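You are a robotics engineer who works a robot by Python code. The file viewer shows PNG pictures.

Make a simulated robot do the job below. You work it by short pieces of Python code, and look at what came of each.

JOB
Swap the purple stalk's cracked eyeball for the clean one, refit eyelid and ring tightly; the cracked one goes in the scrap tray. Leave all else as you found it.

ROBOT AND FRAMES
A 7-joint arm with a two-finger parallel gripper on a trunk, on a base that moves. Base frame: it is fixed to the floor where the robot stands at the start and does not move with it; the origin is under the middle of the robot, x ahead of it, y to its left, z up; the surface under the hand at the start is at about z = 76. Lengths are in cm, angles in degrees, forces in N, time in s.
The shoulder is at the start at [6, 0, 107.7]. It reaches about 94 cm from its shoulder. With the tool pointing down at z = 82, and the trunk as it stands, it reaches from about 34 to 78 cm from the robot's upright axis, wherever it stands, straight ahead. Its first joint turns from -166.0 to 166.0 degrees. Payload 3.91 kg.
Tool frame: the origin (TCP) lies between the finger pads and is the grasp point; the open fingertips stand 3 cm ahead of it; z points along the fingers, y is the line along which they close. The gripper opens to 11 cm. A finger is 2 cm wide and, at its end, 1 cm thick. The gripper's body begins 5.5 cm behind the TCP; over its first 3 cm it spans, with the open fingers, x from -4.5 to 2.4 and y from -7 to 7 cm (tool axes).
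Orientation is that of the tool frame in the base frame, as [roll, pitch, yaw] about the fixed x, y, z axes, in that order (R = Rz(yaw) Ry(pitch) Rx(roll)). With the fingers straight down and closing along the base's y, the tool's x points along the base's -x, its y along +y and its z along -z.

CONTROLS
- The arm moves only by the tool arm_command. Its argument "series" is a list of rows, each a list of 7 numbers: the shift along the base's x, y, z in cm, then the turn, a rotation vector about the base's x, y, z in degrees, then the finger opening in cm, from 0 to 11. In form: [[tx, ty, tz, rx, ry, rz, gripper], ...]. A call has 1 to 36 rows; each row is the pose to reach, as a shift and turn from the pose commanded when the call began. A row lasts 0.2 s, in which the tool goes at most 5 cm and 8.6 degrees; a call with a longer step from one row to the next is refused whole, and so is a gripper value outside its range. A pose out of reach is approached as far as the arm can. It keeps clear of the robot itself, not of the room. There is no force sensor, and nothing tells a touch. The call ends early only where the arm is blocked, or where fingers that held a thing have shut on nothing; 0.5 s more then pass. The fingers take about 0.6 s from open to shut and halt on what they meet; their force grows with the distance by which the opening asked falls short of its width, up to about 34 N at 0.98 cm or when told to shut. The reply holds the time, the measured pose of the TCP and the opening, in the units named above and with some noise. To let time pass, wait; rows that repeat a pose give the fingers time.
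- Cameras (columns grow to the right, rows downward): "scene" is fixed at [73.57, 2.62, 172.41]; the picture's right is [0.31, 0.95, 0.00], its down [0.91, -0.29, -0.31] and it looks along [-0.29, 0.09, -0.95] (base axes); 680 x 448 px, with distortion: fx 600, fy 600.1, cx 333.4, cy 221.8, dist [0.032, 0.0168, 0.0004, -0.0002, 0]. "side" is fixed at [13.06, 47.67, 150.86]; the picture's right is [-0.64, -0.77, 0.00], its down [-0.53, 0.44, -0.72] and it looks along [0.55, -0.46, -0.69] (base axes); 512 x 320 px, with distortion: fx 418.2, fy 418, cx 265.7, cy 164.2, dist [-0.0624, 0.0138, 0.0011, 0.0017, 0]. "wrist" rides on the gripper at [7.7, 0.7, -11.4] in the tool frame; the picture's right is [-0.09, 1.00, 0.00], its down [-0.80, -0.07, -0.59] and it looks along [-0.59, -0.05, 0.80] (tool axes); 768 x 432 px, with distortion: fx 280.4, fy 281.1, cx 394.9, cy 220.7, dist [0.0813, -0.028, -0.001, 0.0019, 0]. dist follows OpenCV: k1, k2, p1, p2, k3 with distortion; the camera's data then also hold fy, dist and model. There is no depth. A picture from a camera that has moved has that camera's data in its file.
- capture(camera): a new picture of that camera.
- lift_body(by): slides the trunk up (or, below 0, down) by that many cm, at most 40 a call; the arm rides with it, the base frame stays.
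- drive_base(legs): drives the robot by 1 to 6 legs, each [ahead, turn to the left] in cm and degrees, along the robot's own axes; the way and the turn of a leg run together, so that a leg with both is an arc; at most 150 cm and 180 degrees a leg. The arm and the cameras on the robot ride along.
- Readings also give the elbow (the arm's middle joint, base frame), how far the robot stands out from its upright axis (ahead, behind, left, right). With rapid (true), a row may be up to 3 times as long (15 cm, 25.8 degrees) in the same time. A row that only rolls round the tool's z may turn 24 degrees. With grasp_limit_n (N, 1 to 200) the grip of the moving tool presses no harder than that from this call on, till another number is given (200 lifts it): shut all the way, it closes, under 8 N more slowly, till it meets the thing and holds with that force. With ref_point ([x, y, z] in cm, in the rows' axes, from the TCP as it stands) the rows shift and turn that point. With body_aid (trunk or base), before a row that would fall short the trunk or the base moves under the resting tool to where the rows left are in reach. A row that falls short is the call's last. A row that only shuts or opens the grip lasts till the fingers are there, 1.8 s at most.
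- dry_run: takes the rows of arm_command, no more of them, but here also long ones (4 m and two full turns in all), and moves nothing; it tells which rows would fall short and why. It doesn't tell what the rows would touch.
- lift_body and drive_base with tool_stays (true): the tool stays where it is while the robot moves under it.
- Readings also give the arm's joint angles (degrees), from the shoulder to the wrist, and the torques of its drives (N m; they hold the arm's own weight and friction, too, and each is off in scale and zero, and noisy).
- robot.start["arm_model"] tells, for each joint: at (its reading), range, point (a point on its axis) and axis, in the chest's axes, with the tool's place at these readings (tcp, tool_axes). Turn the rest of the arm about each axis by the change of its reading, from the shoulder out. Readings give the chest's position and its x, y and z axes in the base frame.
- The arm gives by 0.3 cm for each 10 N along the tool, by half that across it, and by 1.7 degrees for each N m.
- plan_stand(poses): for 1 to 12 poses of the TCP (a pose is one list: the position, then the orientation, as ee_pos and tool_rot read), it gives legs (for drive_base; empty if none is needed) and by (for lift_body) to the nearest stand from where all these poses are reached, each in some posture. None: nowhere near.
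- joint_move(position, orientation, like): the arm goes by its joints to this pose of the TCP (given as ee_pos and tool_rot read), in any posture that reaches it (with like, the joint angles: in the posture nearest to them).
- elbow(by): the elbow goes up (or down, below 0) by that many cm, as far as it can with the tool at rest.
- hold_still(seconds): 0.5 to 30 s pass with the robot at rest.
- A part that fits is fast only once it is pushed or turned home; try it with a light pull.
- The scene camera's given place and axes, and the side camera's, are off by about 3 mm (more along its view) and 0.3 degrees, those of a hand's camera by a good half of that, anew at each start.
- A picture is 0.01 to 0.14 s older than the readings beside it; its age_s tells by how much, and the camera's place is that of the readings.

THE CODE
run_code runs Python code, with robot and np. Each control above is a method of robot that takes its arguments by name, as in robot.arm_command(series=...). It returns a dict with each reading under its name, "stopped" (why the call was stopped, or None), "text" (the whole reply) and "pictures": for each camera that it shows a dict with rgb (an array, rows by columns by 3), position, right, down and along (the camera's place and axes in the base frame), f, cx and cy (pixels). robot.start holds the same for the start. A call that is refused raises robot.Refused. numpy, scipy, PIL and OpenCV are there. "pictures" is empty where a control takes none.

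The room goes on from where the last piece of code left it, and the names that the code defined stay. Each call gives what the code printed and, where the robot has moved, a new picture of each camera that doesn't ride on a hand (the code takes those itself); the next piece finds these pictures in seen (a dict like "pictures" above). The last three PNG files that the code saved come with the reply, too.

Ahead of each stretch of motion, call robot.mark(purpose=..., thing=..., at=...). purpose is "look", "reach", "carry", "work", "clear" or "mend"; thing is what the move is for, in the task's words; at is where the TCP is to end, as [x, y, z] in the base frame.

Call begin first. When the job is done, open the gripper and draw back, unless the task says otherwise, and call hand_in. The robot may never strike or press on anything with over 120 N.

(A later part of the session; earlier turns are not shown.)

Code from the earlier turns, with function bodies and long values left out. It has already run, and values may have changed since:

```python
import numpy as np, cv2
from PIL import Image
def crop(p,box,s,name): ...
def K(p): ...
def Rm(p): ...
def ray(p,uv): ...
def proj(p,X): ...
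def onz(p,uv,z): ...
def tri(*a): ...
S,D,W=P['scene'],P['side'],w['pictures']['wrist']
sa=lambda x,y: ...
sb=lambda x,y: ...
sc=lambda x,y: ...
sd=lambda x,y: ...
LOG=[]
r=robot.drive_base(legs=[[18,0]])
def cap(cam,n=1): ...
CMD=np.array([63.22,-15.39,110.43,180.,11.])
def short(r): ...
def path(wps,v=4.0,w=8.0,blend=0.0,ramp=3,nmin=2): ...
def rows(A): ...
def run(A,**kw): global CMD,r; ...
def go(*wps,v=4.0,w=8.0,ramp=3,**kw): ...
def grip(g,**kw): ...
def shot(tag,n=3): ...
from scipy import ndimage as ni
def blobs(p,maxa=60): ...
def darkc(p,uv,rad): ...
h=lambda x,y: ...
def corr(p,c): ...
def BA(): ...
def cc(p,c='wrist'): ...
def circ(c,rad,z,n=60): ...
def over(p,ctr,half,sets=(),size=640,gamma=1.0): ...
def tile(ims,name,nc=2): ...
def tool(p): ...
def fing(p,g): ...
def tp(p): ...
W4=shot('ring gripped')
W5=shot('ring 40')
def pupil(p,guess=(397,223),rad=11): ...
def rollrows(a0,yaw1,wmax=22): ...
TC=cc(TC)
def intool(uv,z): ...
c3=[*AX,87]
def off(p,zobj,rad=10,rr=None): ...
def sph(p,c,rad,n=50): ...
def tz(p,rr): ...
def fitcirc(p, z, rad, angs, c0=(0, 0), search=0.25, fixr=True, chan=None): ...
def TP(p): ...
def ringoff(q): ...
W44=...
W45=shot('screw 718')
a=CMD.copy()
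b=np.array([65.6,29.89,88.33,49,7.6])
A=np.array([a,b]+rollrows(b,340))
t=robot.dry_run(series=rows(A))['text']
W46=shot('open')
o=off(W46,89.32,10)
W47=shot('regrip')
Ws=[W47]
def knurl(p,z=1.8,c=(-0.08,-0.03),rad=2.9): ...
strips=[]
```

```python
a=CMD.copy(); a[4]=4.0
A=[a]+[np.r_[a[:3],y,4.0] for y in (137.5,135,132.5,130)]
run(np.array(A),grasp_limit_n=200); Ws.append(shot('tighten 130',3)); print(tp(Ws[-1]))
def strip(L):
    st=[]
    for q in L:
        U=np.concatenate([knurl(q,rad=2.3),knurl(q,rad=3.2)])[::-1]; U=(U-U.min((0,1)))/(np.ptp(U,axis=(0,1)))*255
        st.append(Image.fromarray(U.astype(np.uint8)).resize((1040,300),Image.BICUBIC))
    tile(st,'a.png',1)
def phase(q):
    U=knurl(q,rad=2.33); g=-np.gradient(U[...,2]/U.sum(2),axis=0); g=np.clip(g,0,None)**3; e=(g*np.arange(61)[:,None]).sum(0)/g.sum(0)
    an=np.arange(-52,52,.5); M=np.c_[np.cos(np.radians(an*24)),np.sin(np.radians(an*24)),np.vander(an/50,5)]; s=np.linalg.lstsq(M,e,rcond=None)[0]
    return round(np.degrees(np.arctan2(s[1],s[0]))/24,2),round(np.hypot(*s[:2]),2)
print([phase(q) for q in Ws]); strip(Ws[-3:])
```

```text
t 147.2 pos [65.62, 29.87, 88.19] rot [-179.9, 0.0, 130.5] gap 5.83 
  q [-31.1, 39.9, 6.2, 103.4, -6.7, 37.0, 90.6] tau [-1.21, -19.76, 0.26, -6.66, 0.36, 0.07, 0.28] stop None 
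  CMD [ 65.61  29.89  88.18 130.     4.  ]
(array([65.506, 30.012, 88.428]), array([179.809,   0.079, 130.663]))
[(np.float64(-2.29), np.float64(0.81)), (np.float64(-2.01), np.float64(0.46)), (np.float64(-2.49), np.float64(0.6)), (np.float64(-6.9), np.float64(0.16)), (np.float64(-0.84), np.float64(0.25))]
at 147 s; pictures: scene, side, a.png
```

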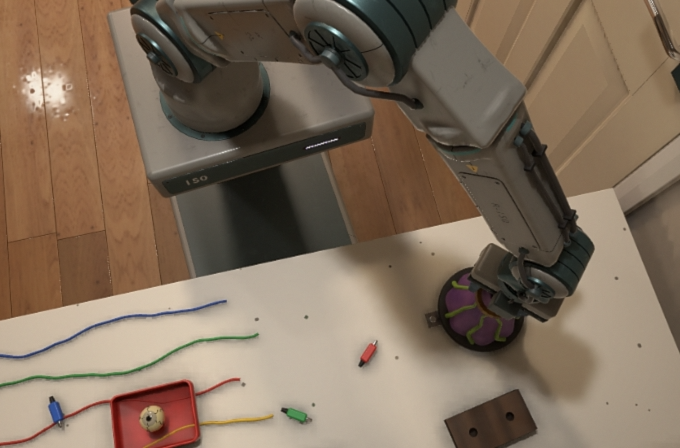

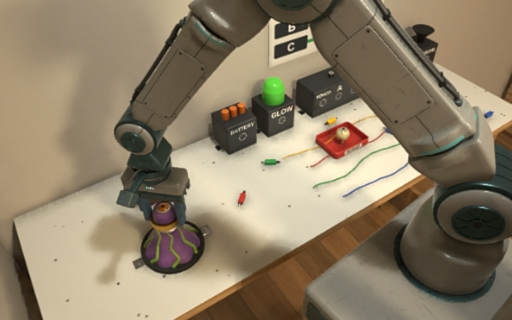

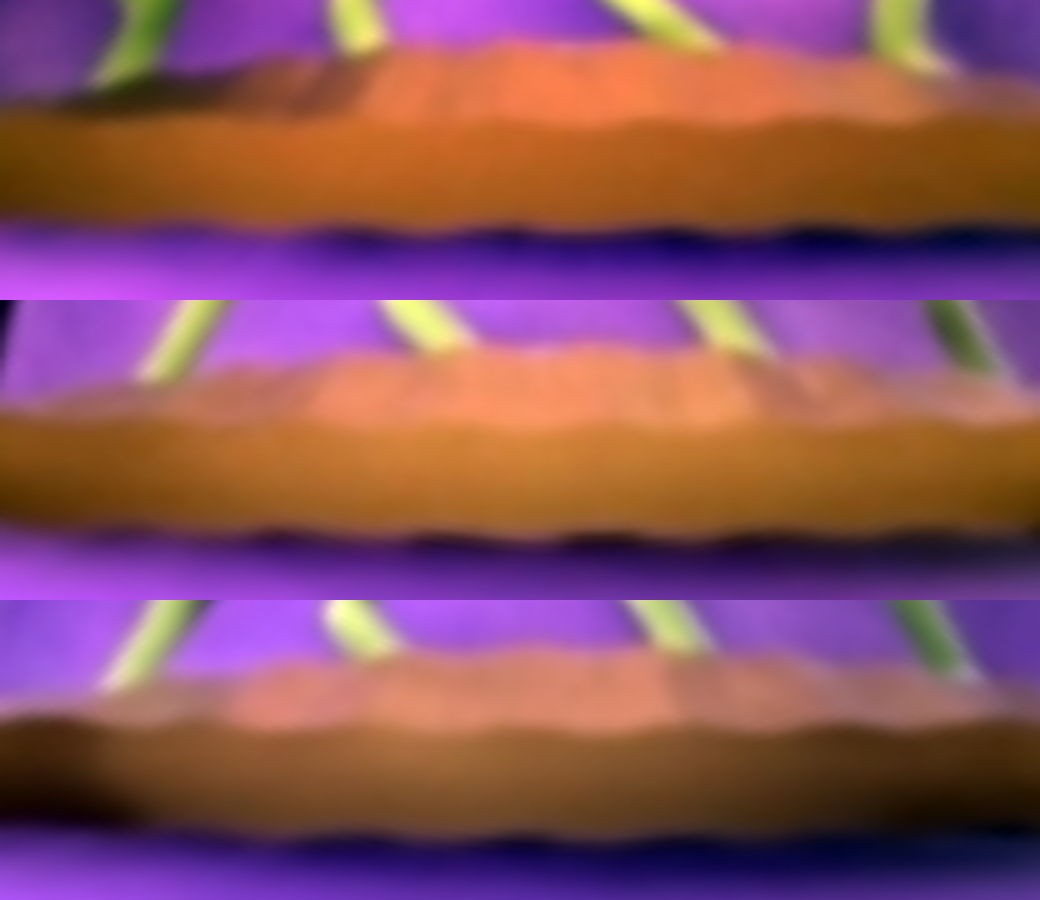

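```python
def phase2(q,z=1.8,c=(-0.08,-0.03)):
    U=knurl(q,z,c,rad=2.9)[12:49]; g=np.linalg.norm(np.gradient(U,axis=0),axis=2)**4; e=(g*np.arange(len(U))[:,None]).sum(0)/g.sum(0)
    an=np.arange(-52,52,.5); M=np.c_[np.cos(np.radians(an*24)),np.sin(np.radians(an*24)),np.vander(an/50,5)]; s=np.linalg.lstsq(M,e,rcond=None)[0]
    return float(np.degrees(np.arctan2(s[1],s[0]))/24),float(np.hypot(*s[:2]))
for e in LOG:
    if any(k in e['tag'] for k in('ring','regrip','open','screw','tighten')):
        p,a=phase2(e['p']); y=tp(e['p'])[1][2]; print(e['tag'].ljust(16),'yaw %.1f phase %.1f amp %.1f world %.1f'%(y,p,a,(y-p)%15),e['r']['finger_gap'])
```

```text
around ring      yaw 47.9 phase 5.4 amp 1.5 world 12.5 7.92
ring gripped     yaw 47.9 phase 5.4 amp 1.3 world 12.5 5.84
ring 40          yaw 87.9 phase 5.8 amp 1.2 world 7.1 5.85
ring 140         yaw -172.1 phase 5.6 amp 1.9 world 2.3 5.85
ring 352         yaw 40.1 phase 6.2 amp 1.3 world 3.9 5.85
ring 387         yaw 75.1 phase 6.1 amp 1.3 world 9.0 5.85
ring regrip      yaw 104.8 phase 5.9 amp 2.1 world 8.9 5.8
ring 557         yaw -84.9 phase 3.9 amp 1.3 world 1.2 5.8
ring 720         yaw 82.7 phase 5.4 amp 1.7 world 2.3 5.8
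open             yaw 67.6 phase 4.0 amp 1.8 world 3.7 7.6
regrip2          yaw 67.6 phase 5.2 amp 1.7 world 2.4 5.81
ring 927         yaw -90.0 phase 4.6 amp 1.5 world 10.4 5.81
ring down        yaw -160.2 phase 4.7 amp 1.8 world 0.1 5.81
ring released    yaw -160.2 phase 5.2 amp 1.8 world 14.6 7.62
around ring 2    yaw -10.1 phase 5.1 amp 2.6 world 14.8 7.71
ring gripped 2   yaw -10.1 phase -4.9 amp 0.5 world 9.8 5.81
ring above       yaw 60.0 phase 5.0 amp 1.8 world 10.0 5.81
ring on thread   yaw 59.9 phase 4.9 amp 1.8 world 10.0 5.84
screw 200        yaw -139.8 phase 5.0 amp 1.7 world 5.2 5.81
screw 380        yaw 40.0 phase 5.0 amp 1.8 world 5.0 5.81
open             yaw 19.8 phase -0.0 amp 2.2 world 4.8 7.64
regrip           yaw 19.9 phase -0.3 amp 2.2 world 5.3 5.83
screw 718        yaw 42.0 phase 0.3 amp 1.8 world 11.8 5.8
open             yaw -20.0 phase -1.7 amp 1.9 world 11.6 7.63
regrip           yaw -19.9 phase -1.9 amp 1.6 world 12.0 5.8
tighten 240      yaw -120.3 phase -2.1 amp 1.7 world 1.9 5.8
tighten 180      yaw 179.7 phase -0.4 amp 1.5 world 0.1 5.8
tighten 140      yaw 140.9 phase 7.3 amp 2.3 world 13.7 5.83
tighten 130      yaw 130.7 phase 0.1 amp 1.5 world 10.5 5.83
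at 147 s; pictures: none, as the robot has not moved
```

```python
A=[np.r_[CMD[:3],y,4.0] for y in (124,117,110)]
run(np.array(A)); Ws.append(shot('tighten 110',3)); q=Ws[-1]
p,a=phase2(q); y=tp(q)[1][2]; print('yaw %.1f phase %.1f amp %.1f world %.1f'%(y,p,a,(y-p)%15),phase(q))
strip(Ws[-3:])
tile([over(TP(q),(397,185),80,gamma=.7) for q in (Ws[-2],Ws[-1],W5)],'b.png')
```

```text
t 148.1 pos [65.61, 29.9, 88.18] rot [180.0, 0.1, 110.7] gap 5.87 
  q [-35.1, 39.8, 1.0, 103.4, -1.0, 36.9, 105.9] tau [-1.14, -19.78, -0.6, -6.3, 0.52, 0.1, 0.49] stop None 
  CMD [ 65.61  29.89  88.18 110.     4.  ]
yaw 110.8 phase -0.6 amp 1.6 world 6.4 (np.float64(-0.82), np.float64(0.53))
crop origin 317 105 scale 4.0
crop origin 317 105 scale 4.0
crop origin 317 105 scale 4.0
at 148 s; pictures: scene, side, a.png, b.png
```

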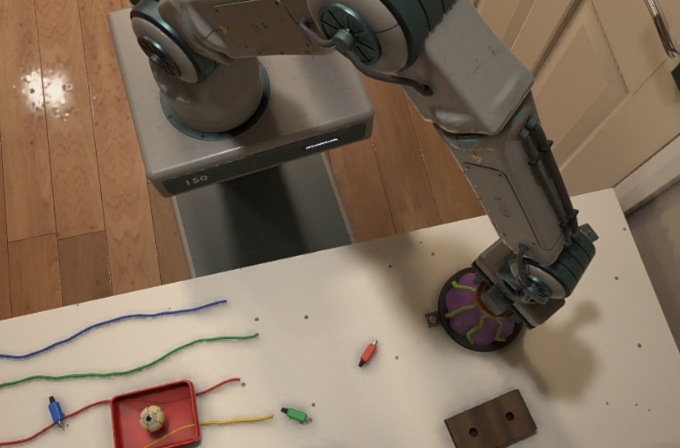

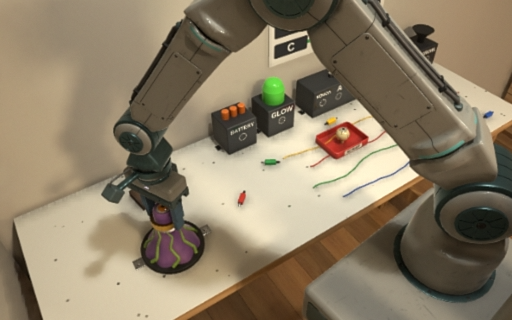

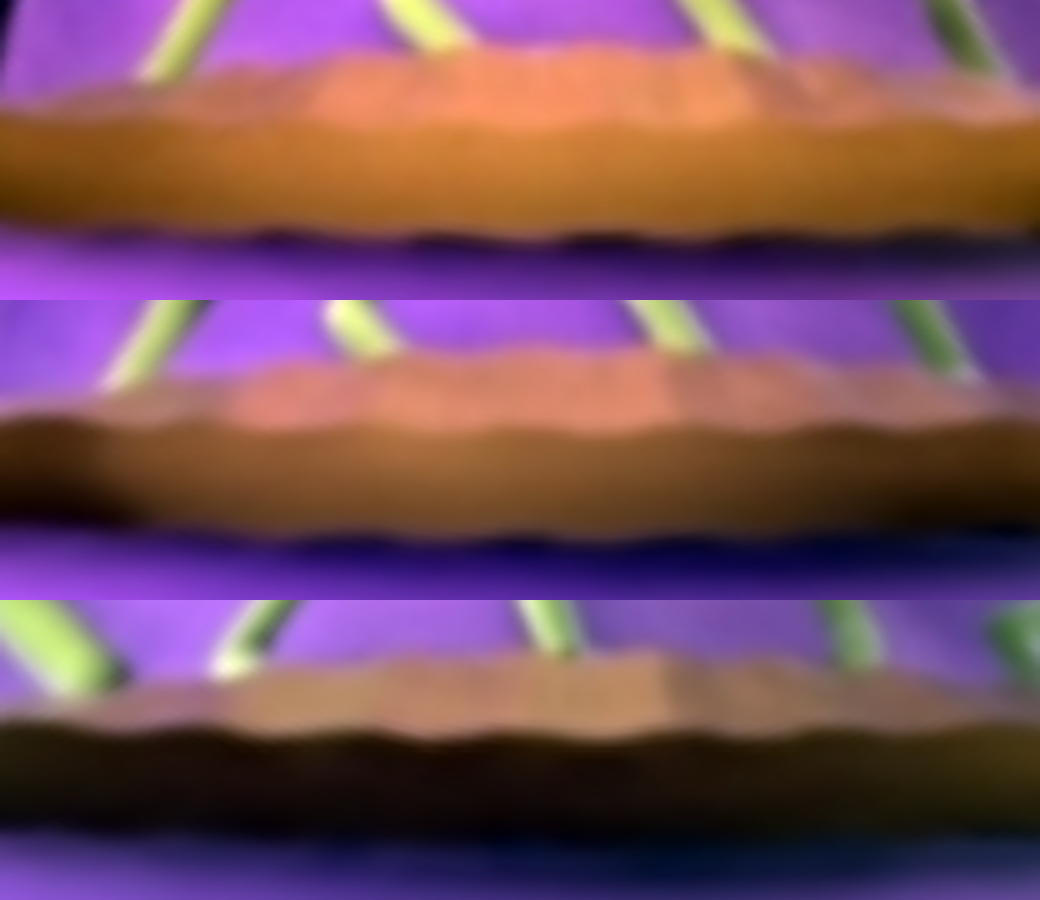

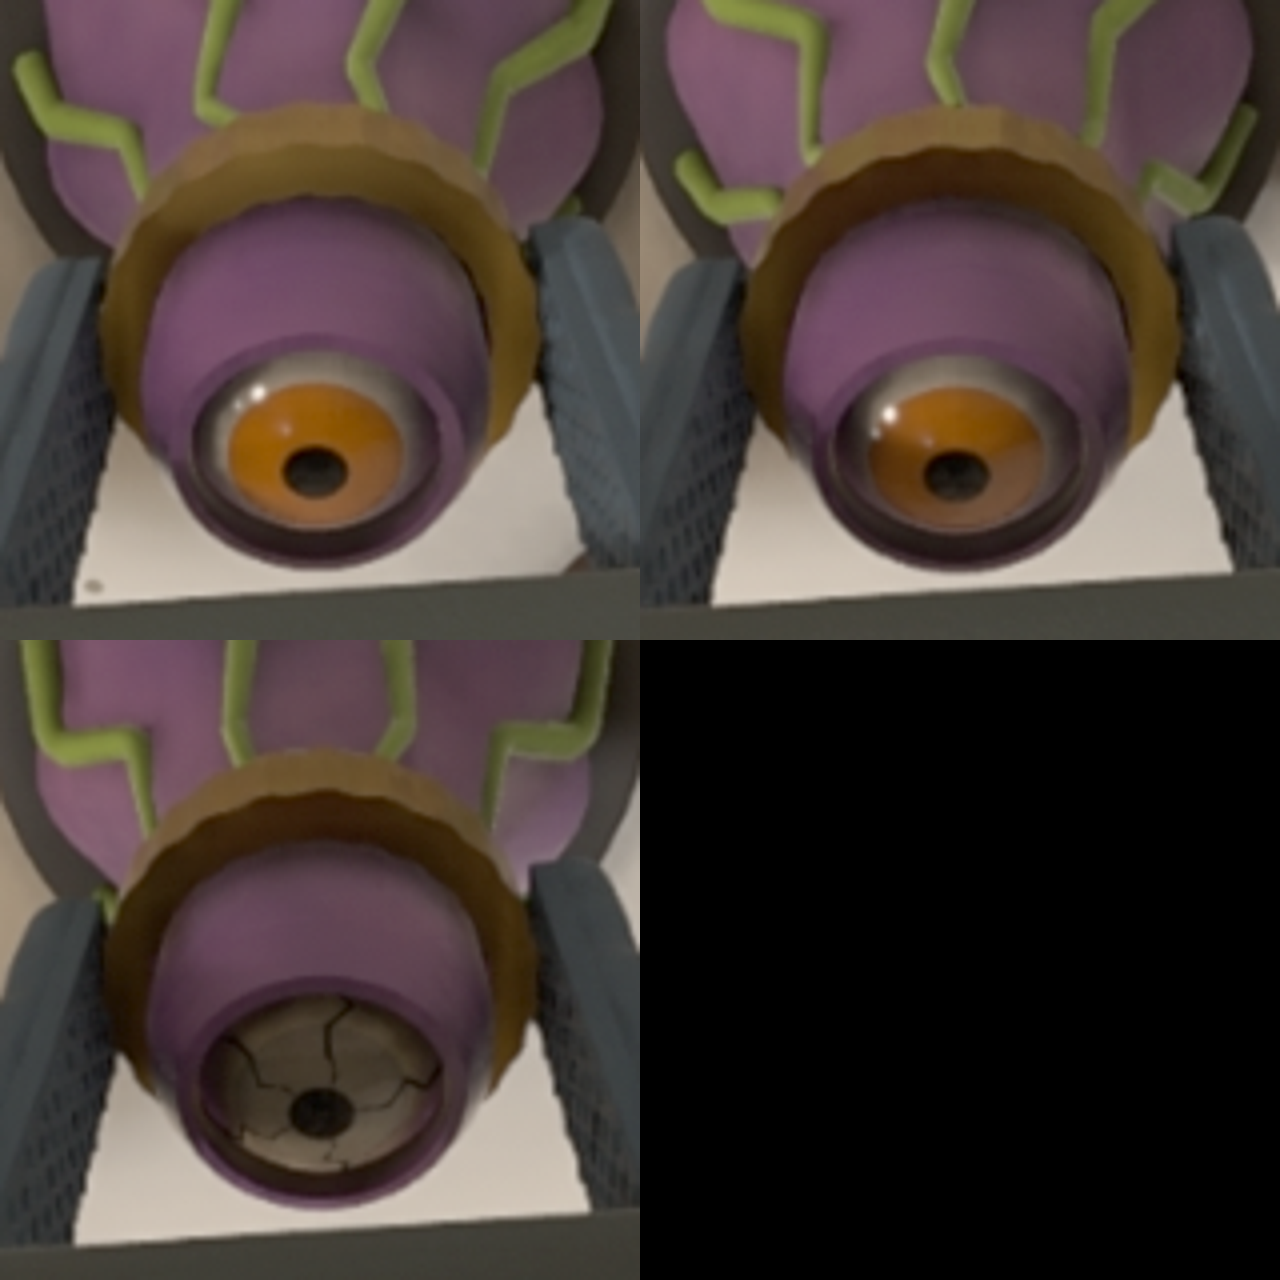

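```python
def wall(p,c=(-0.10,-0.03),rad=2.9,z0=1.6,z1=3.3):
    im=p['rgb'].astype(np.float32); an=np.arange(-55,55,.25); zs=np.linspace(z1,z0,35)
    a,z=np.meshgrid(np.radians(an),zs); uv=proj(TC,np.c_[c[0]+rad*np.cos(a.ravel()),c[1]+rad*np.sin(a.ravel()),z.ravel()])
    return ni.map_coordinates(im[...,:2].sum(2),[uv[:,1],uv[:,0]],order=3).reshape(a.shape)
def prof(p):
    v=np.log(wall(p)[9:26].mean(0)); return ni.gaussian_filter1d(v,1.5)-ni.gaussian_filter1d(v,9)
Wn=cap('wrist',8); L=Ws[:-1]+[Wn]
ims=[]
for q in L:
    U=np.log(wall(q)); U=U-ni.gaussian_filter1d(U,16,axis=1); ims.append(Image.fromarray(np.clip(128+U*2200,0,255).astype(np.uint8)).resize((1320,160),Image.BICUBIC).convert('RGB'))
tile(ims,'a.png',1)
def match(p,q):
    a,b=prof(p),prof(q); o=[]
    for s in range(-220,120):
        x=a[max(0,-s):len(a)-max(0,s)]; y=b[max(0,s):len(b)-max(0,-s)]; o.append(np.corrcoef(x,y)[0,1])
    o=np.array(o); pk=[i for i in range(1,len(o)-1) if o[i]>o[i-1] and o[i]>o[i+1]]; pk.sort(key=lambda i:-o[i])
    return [((i-220)/4,round(float(o[i]),2)) for i in pk[:4]]
for i in range(len(L)-1): print(i,i+1,match(L[i],L[i+1]))
for i in range(2,len(L)): print(0,i,match(L[0],L[i]))
for i in range(3,len(L)): print(1,i,match(L[1],L[i]))
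```

```text
0 1 [(-16.0, 0.68), (-0.25, 0.64), (-31.25, 0.38), (15.5, 0.31)]
1 2 [(-0.25, 0.62), (-15.5, 0.48), (15.0, 0.4), (-41.5, 0.18)]
2 3 [(-5.5, 0.5), (10.0, 0.34), (-20.5, 0.33), (-48.5, 0.29)]
3 4 [(-9.0, 0.69), (-48.75, 0.46), (-21.75, 0.36), (23.25, 0.34)]
4 5 [(-0.25, 0.62), (-34.0, 0.46), (-21.25, 0.27), (-44.25, 0.27)]
0 2 [(-15.75, 0.68), (-31.5, 0.46), (-41.75, 0.24), (14.0, 0.23)]
0 3 [(-21.0, 0.59), (19.5, 0.37), (-5.5, 0.33), (-36.75, 0.31)]
0 4 [(-29.75, 0.64), (-14.0, 0.43), (-45.5, 0.43), (-0.5, 0.18)]
0 5 [(25.25, 0.41), (-29.25, 0.4), (-50.75, 0.24), (-1.0, 0.22)]
1 3 [(-5.25, 0.44), (-21.25, 0.3), (7.25, 0.27), (23.75, 0.25)]
1 4 [(-14.0, 0.55), (-29.25, 0.52), (-44.75, 0.41), (1.75, 0.34)]
1 5 [(26.5, 0.41), (-50.75, 0.19), (-46.0, 0.19), (15.5, 0.16)]
at 148 s; pictures: a.png
```

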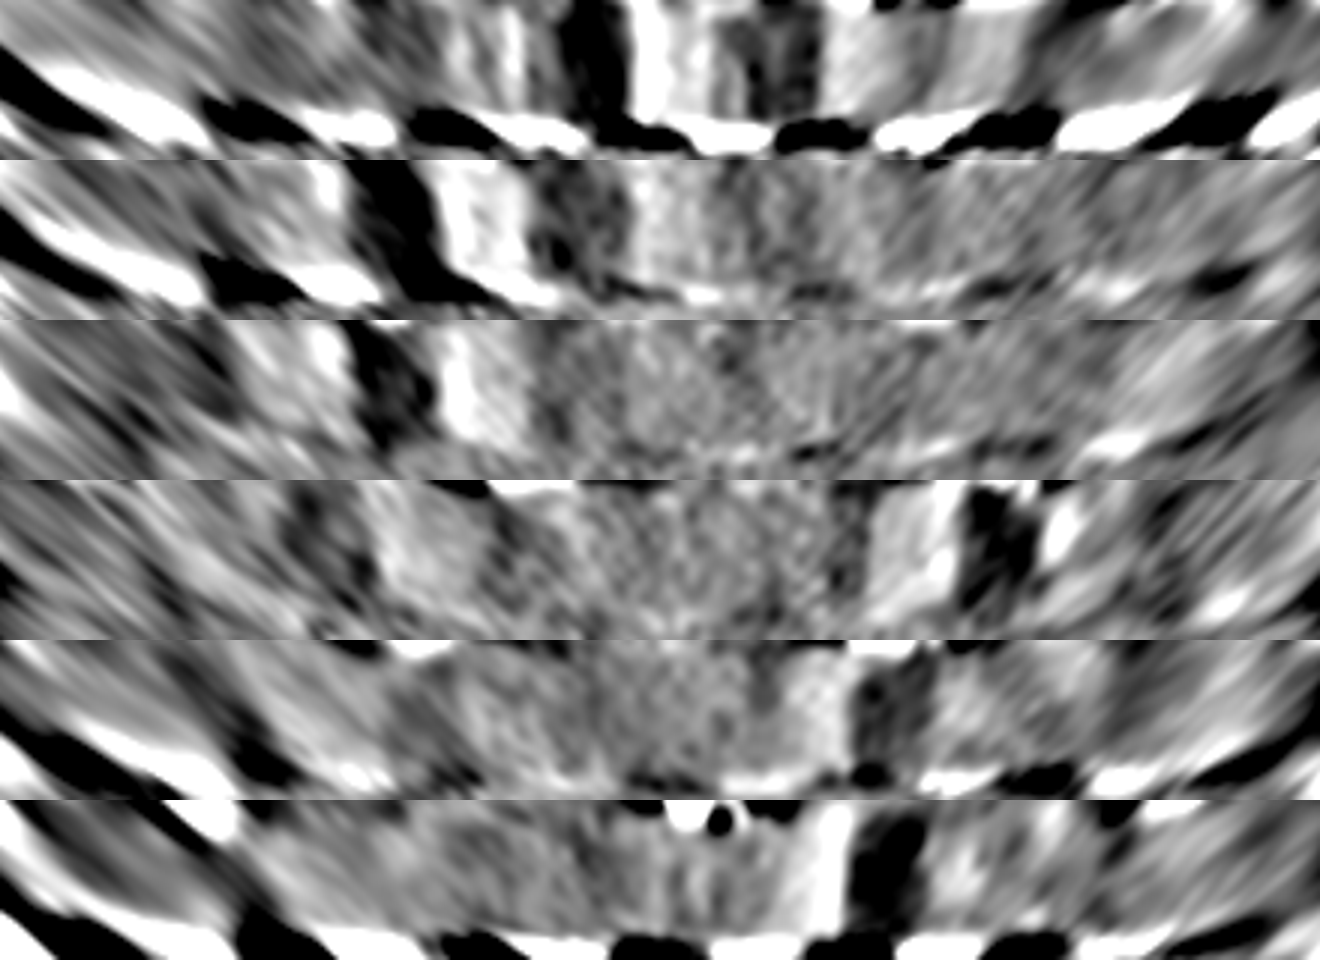

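```python
A=[np.r_[CMD[:3],y,4.0] for y in (106.5,103)]
run(np.array(A)); Ws.append(shot('tighten 103',4)); q=Ws[-1]
p,a=phase2(q); y=tp(q)[1][2]; print('yaw %.1f phase %.1f amp %.1f world %.1f'%(y,p,a,(y-p)%15),phase(q),match(Wn,q))
strip(Ws[-3:])
```

```text
t 148.7 pos [65.63, 29.87, 88.17] rot [180.0, 0.0, 103.7] gap 5.82 
  q [-36.5, 39.8, -0.9, 103.4, 1.0, 36.8, 111.2] tau [-1.4, -20.1, -0.6, -6.33, 0.45, 0.34, 0.65] stop None 
  CMD [ 65.61  29.89  88.18 103.     4.  ]
yaw 103.7 phase 7.2 amp 1.6 world 6.4 (np.float64(7.13), np.float64(0.43)) [(-7.75, 0.71), (-19.5, 0.33), (-40.25, 0.3), (24.0, 0.3)]
at 149 s; pictures: scene, side, a.png
```

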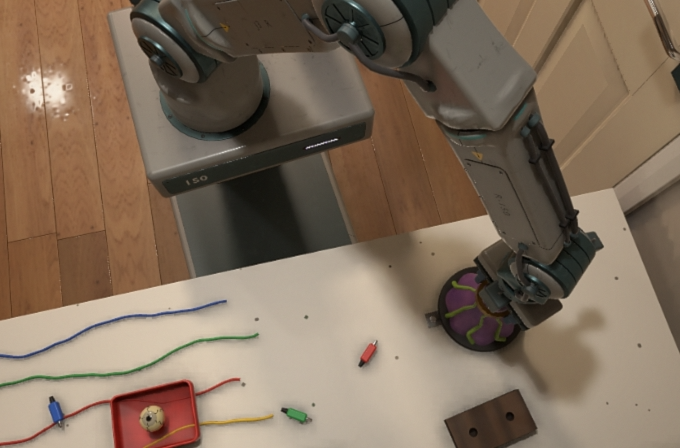

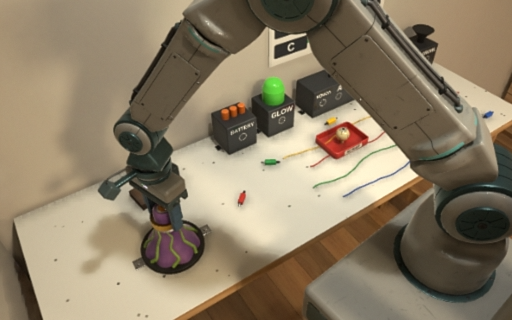

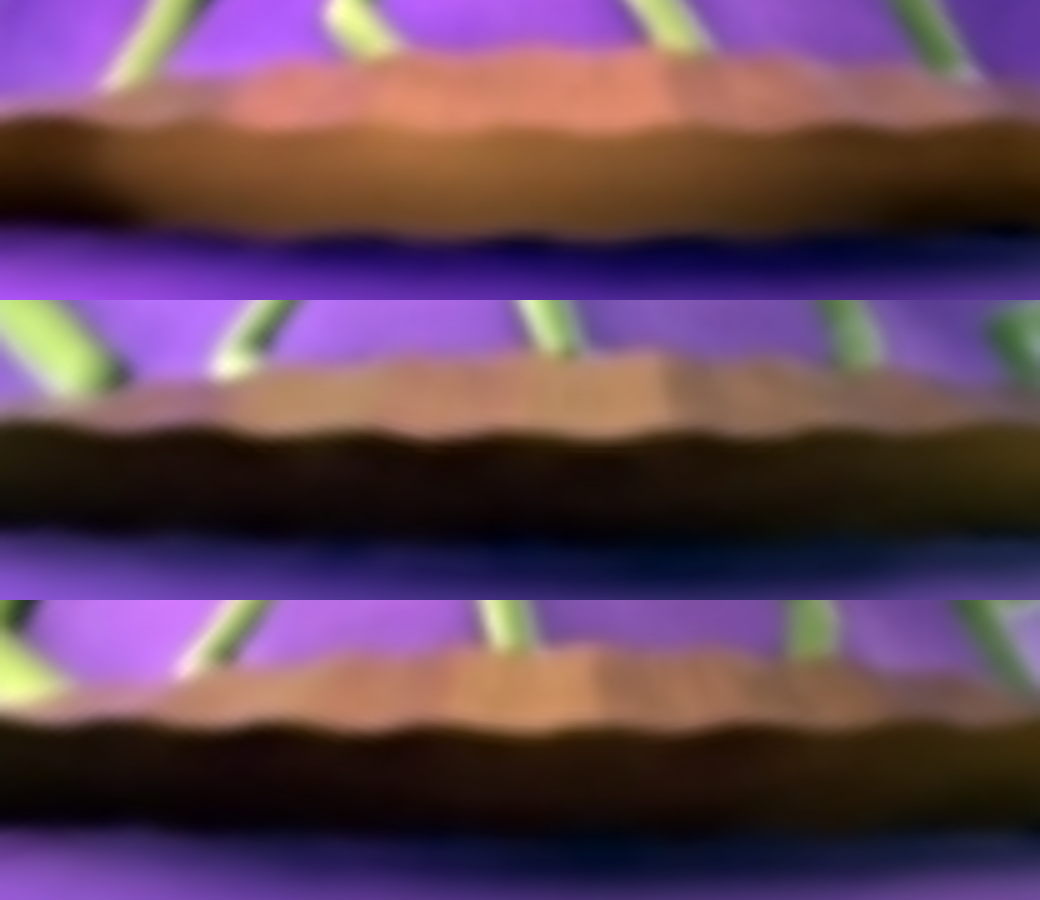

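```python
robot.mark(purpose='work',thing='ring (light pull to check)',at=[65.61,29.89,88.5])
run(np.array([[65.61,29.89,88.52,103.5,4.0]])); W50=shot('pull'); print(tp(W50),pupil(Ws[-1],(396,222),10),pupil(W50,(396,222),10))
tile([over(TP(q),(397,185),80,gamma=.7) for q in (Ws[-1],W50)],'a.png')
```

```text
t 149.2 pos [65.63, 29.87, 88.18] rot [-179.9, 0.0, 103.6] gap 5.81 
  q [-36.5, 39.6, -0.9, 103.6, 1.0, 36.7, 111.3] tau [-0.07, -24.71, -0.8, -6.8, 0.28, 0.75, 0.25] stop None 
  CMD [ 65.61  29.89  88.52 103.5    4.  ]
(array([65.569, 29.926, 88.443]), array([179.94 ,  -0.05 , 103.553])) [395.367 222.656] [395.389 222.669]
crop origin 317 105 scale 4.0
crop origin 317 105 scale 4.0
at 149 s; pictures: scene, side, a.png
```

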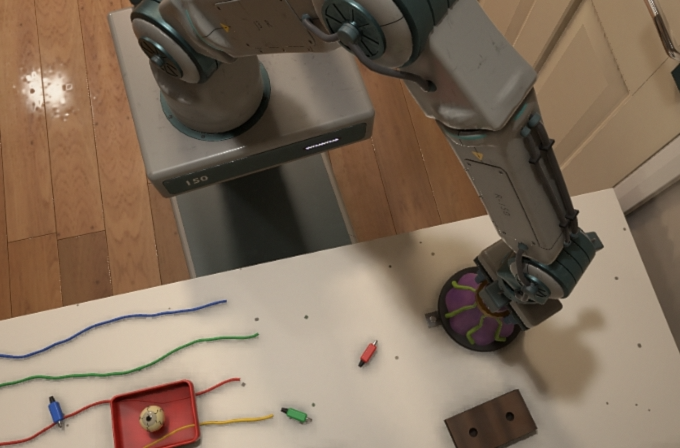

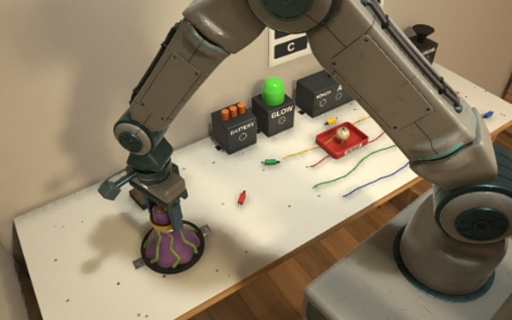

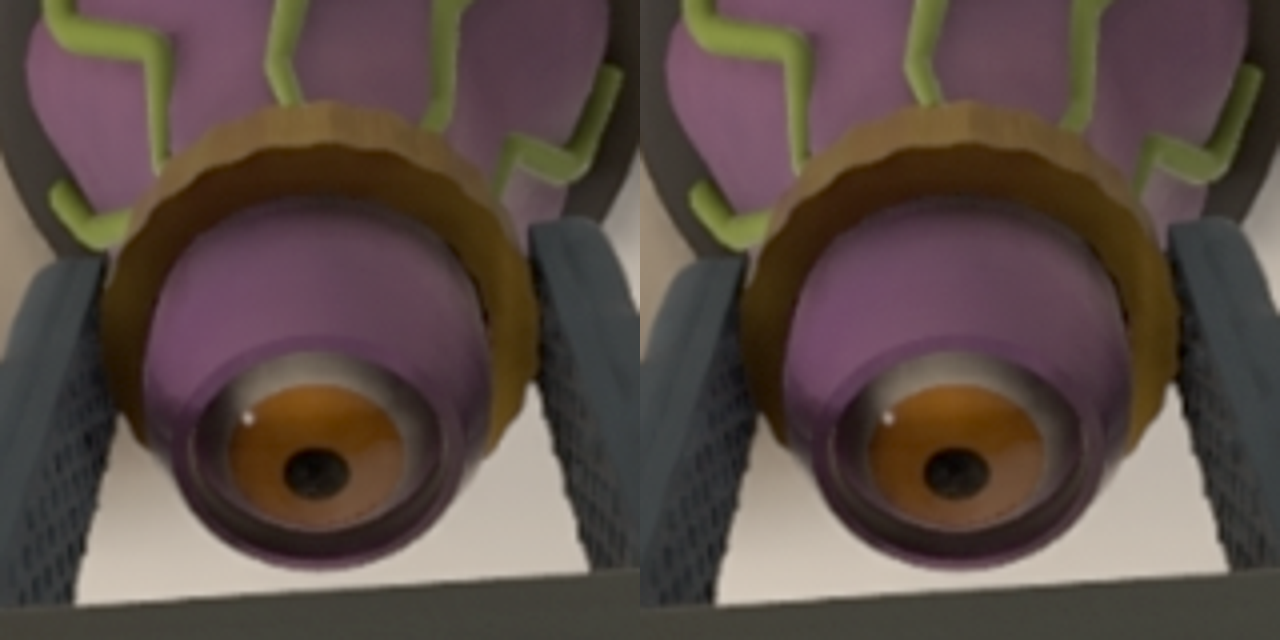

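```python
robot.mark(purpose='clear',thing='ring',at=[57,29,106])
grip(8.0)
go([65.61,29.89,95,103.5,10],[57,29,106,103.5,11],v=[3,4],ramp=2)
Sf=cap('scene',3); Df=cap('side',3); Wf=shot('end')
tile([over(cc(S,'scene'),c3,32),over(cc(Sf,'scene'),c3,32),over(cc(D,'side'),c3,26),over(cc(Df,'side'),c3,26)],'a.png')
tile([Image.fromarray(q['rgb']).crop((0,230,680,448)).resize((1360,436),Image.BICUBIC) for q in (S,Sf)],'b.png',1)
```

```text
t 149.8 pos [65.59, 29.82, 88.55] rot [180.0, 0.0, 103.6] gap 7.99 
  q [-36.5, 39.3, -0.9, 103.4, 1.0, 37.2, 111.3] tau [-1.78, -19.97, -0.38, -6.42, 0.15, 0.22, 0.07] stop None 
  CMD [ 65.61  29.89  88.52 103.5    8.  ]
t 151.8 pos [56.82, 29.02, 105.9] rot [-179.8, 0.0, 103.6] gap 10.76 
  q [-40.9, 14.3, 0.7, 110.9, -0.2, 54.9, 118.0] tau [-0.9, -13.29, -0.12, -7.81, 0.19, 0.14, -0.02] stop None 
  CMD [ 57.   29.  106.  103.5  11. ]
crop origin 465 263 scale 10.0
crop origin 465 263 scale 10.0
crop origin 139 188 scale 12.307692307692308
crop origin 139 188 scale 12.307692307692308
at 152 s; pictures: scene, side, a.png, b.png
```

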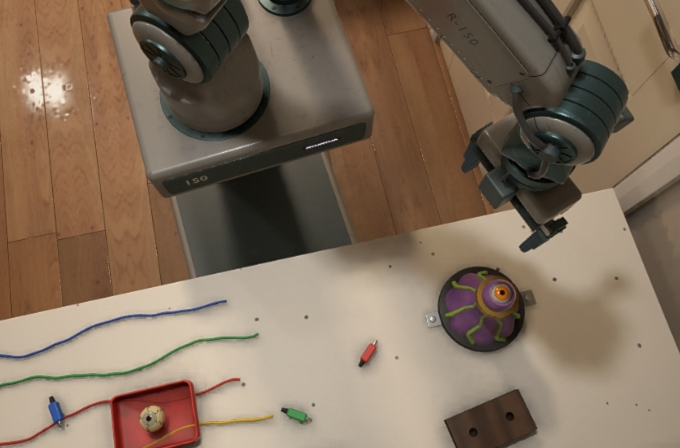

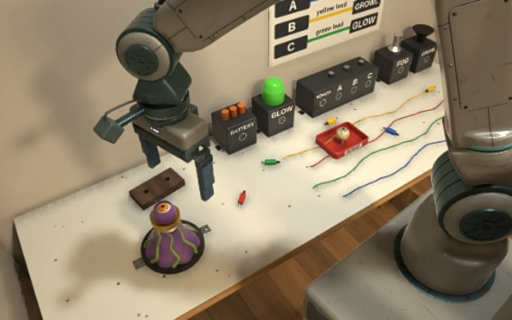

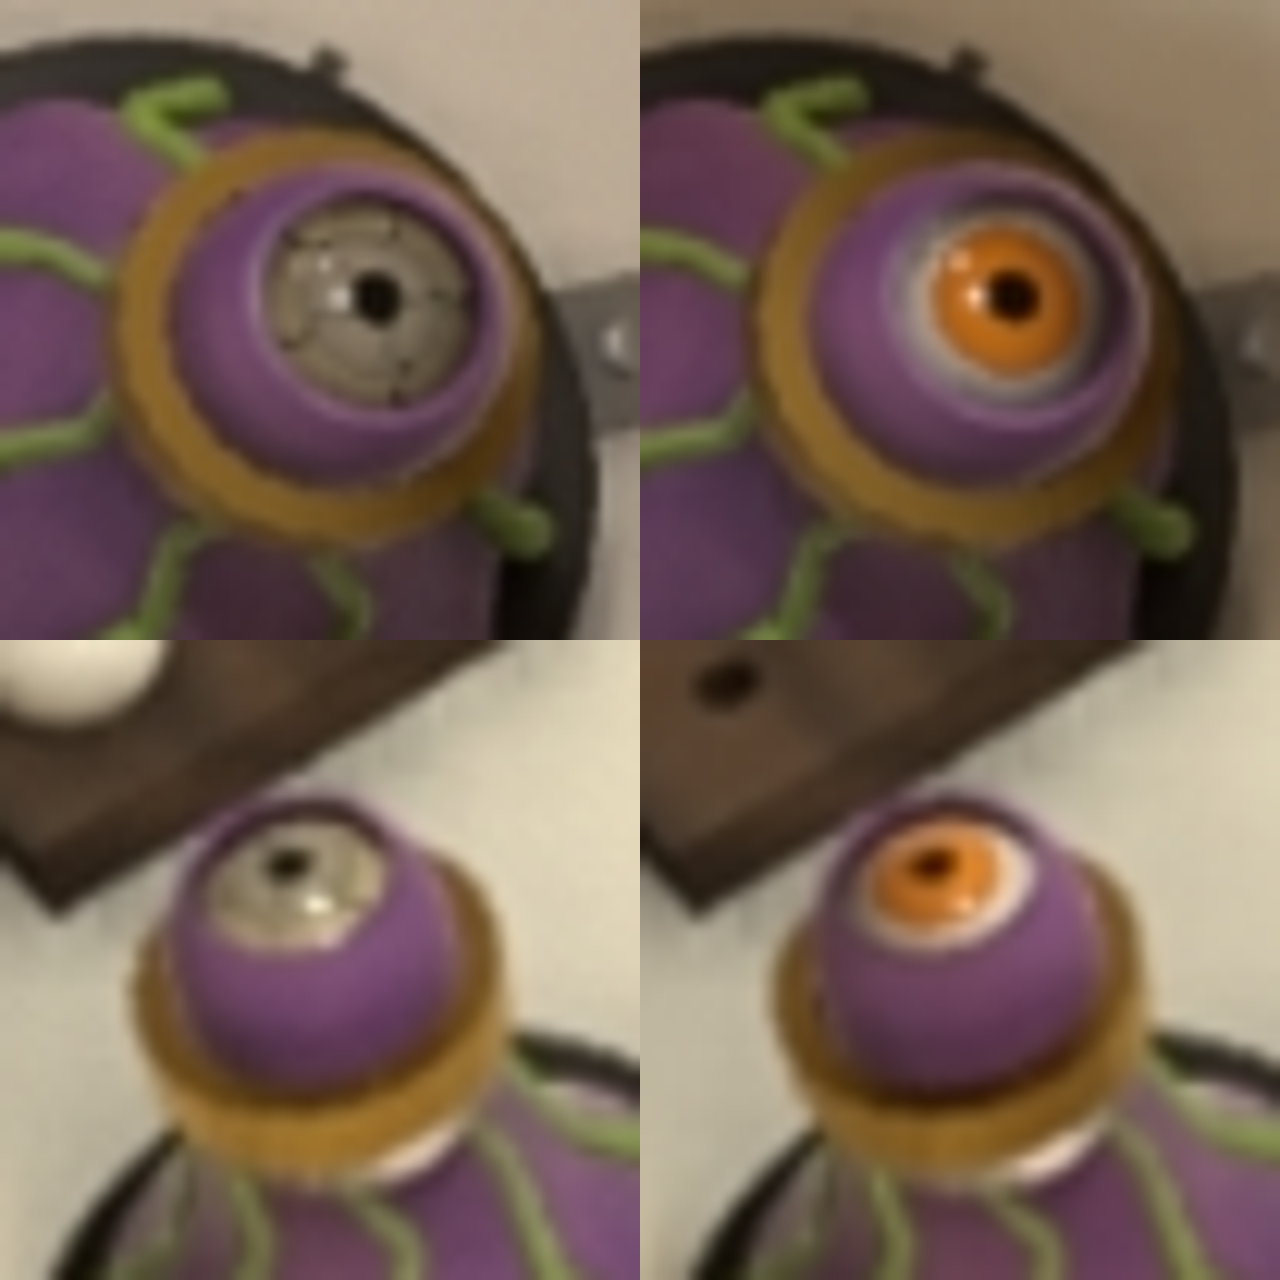

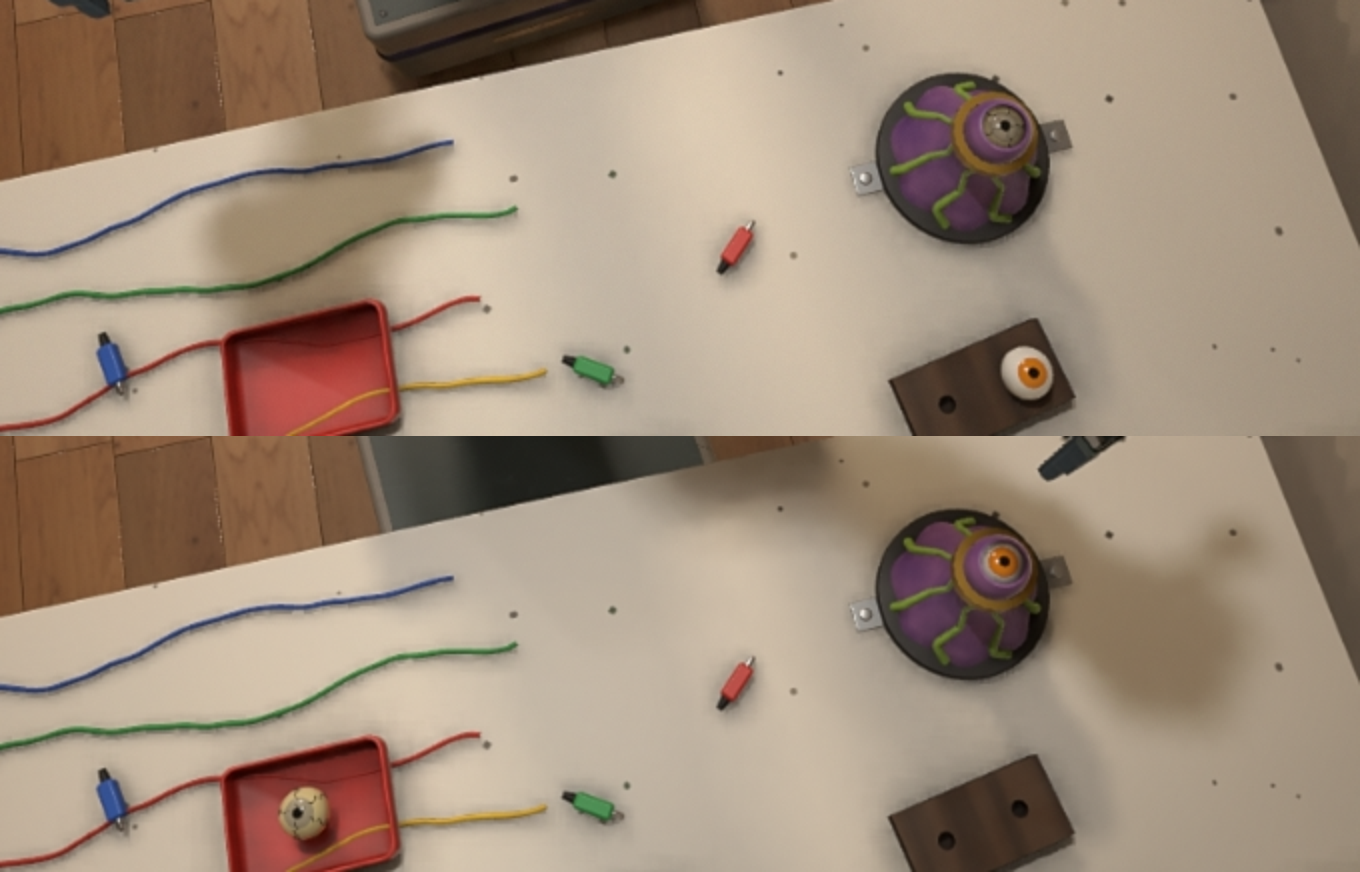

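Request:
hand_in()

```text
Handed in.
```

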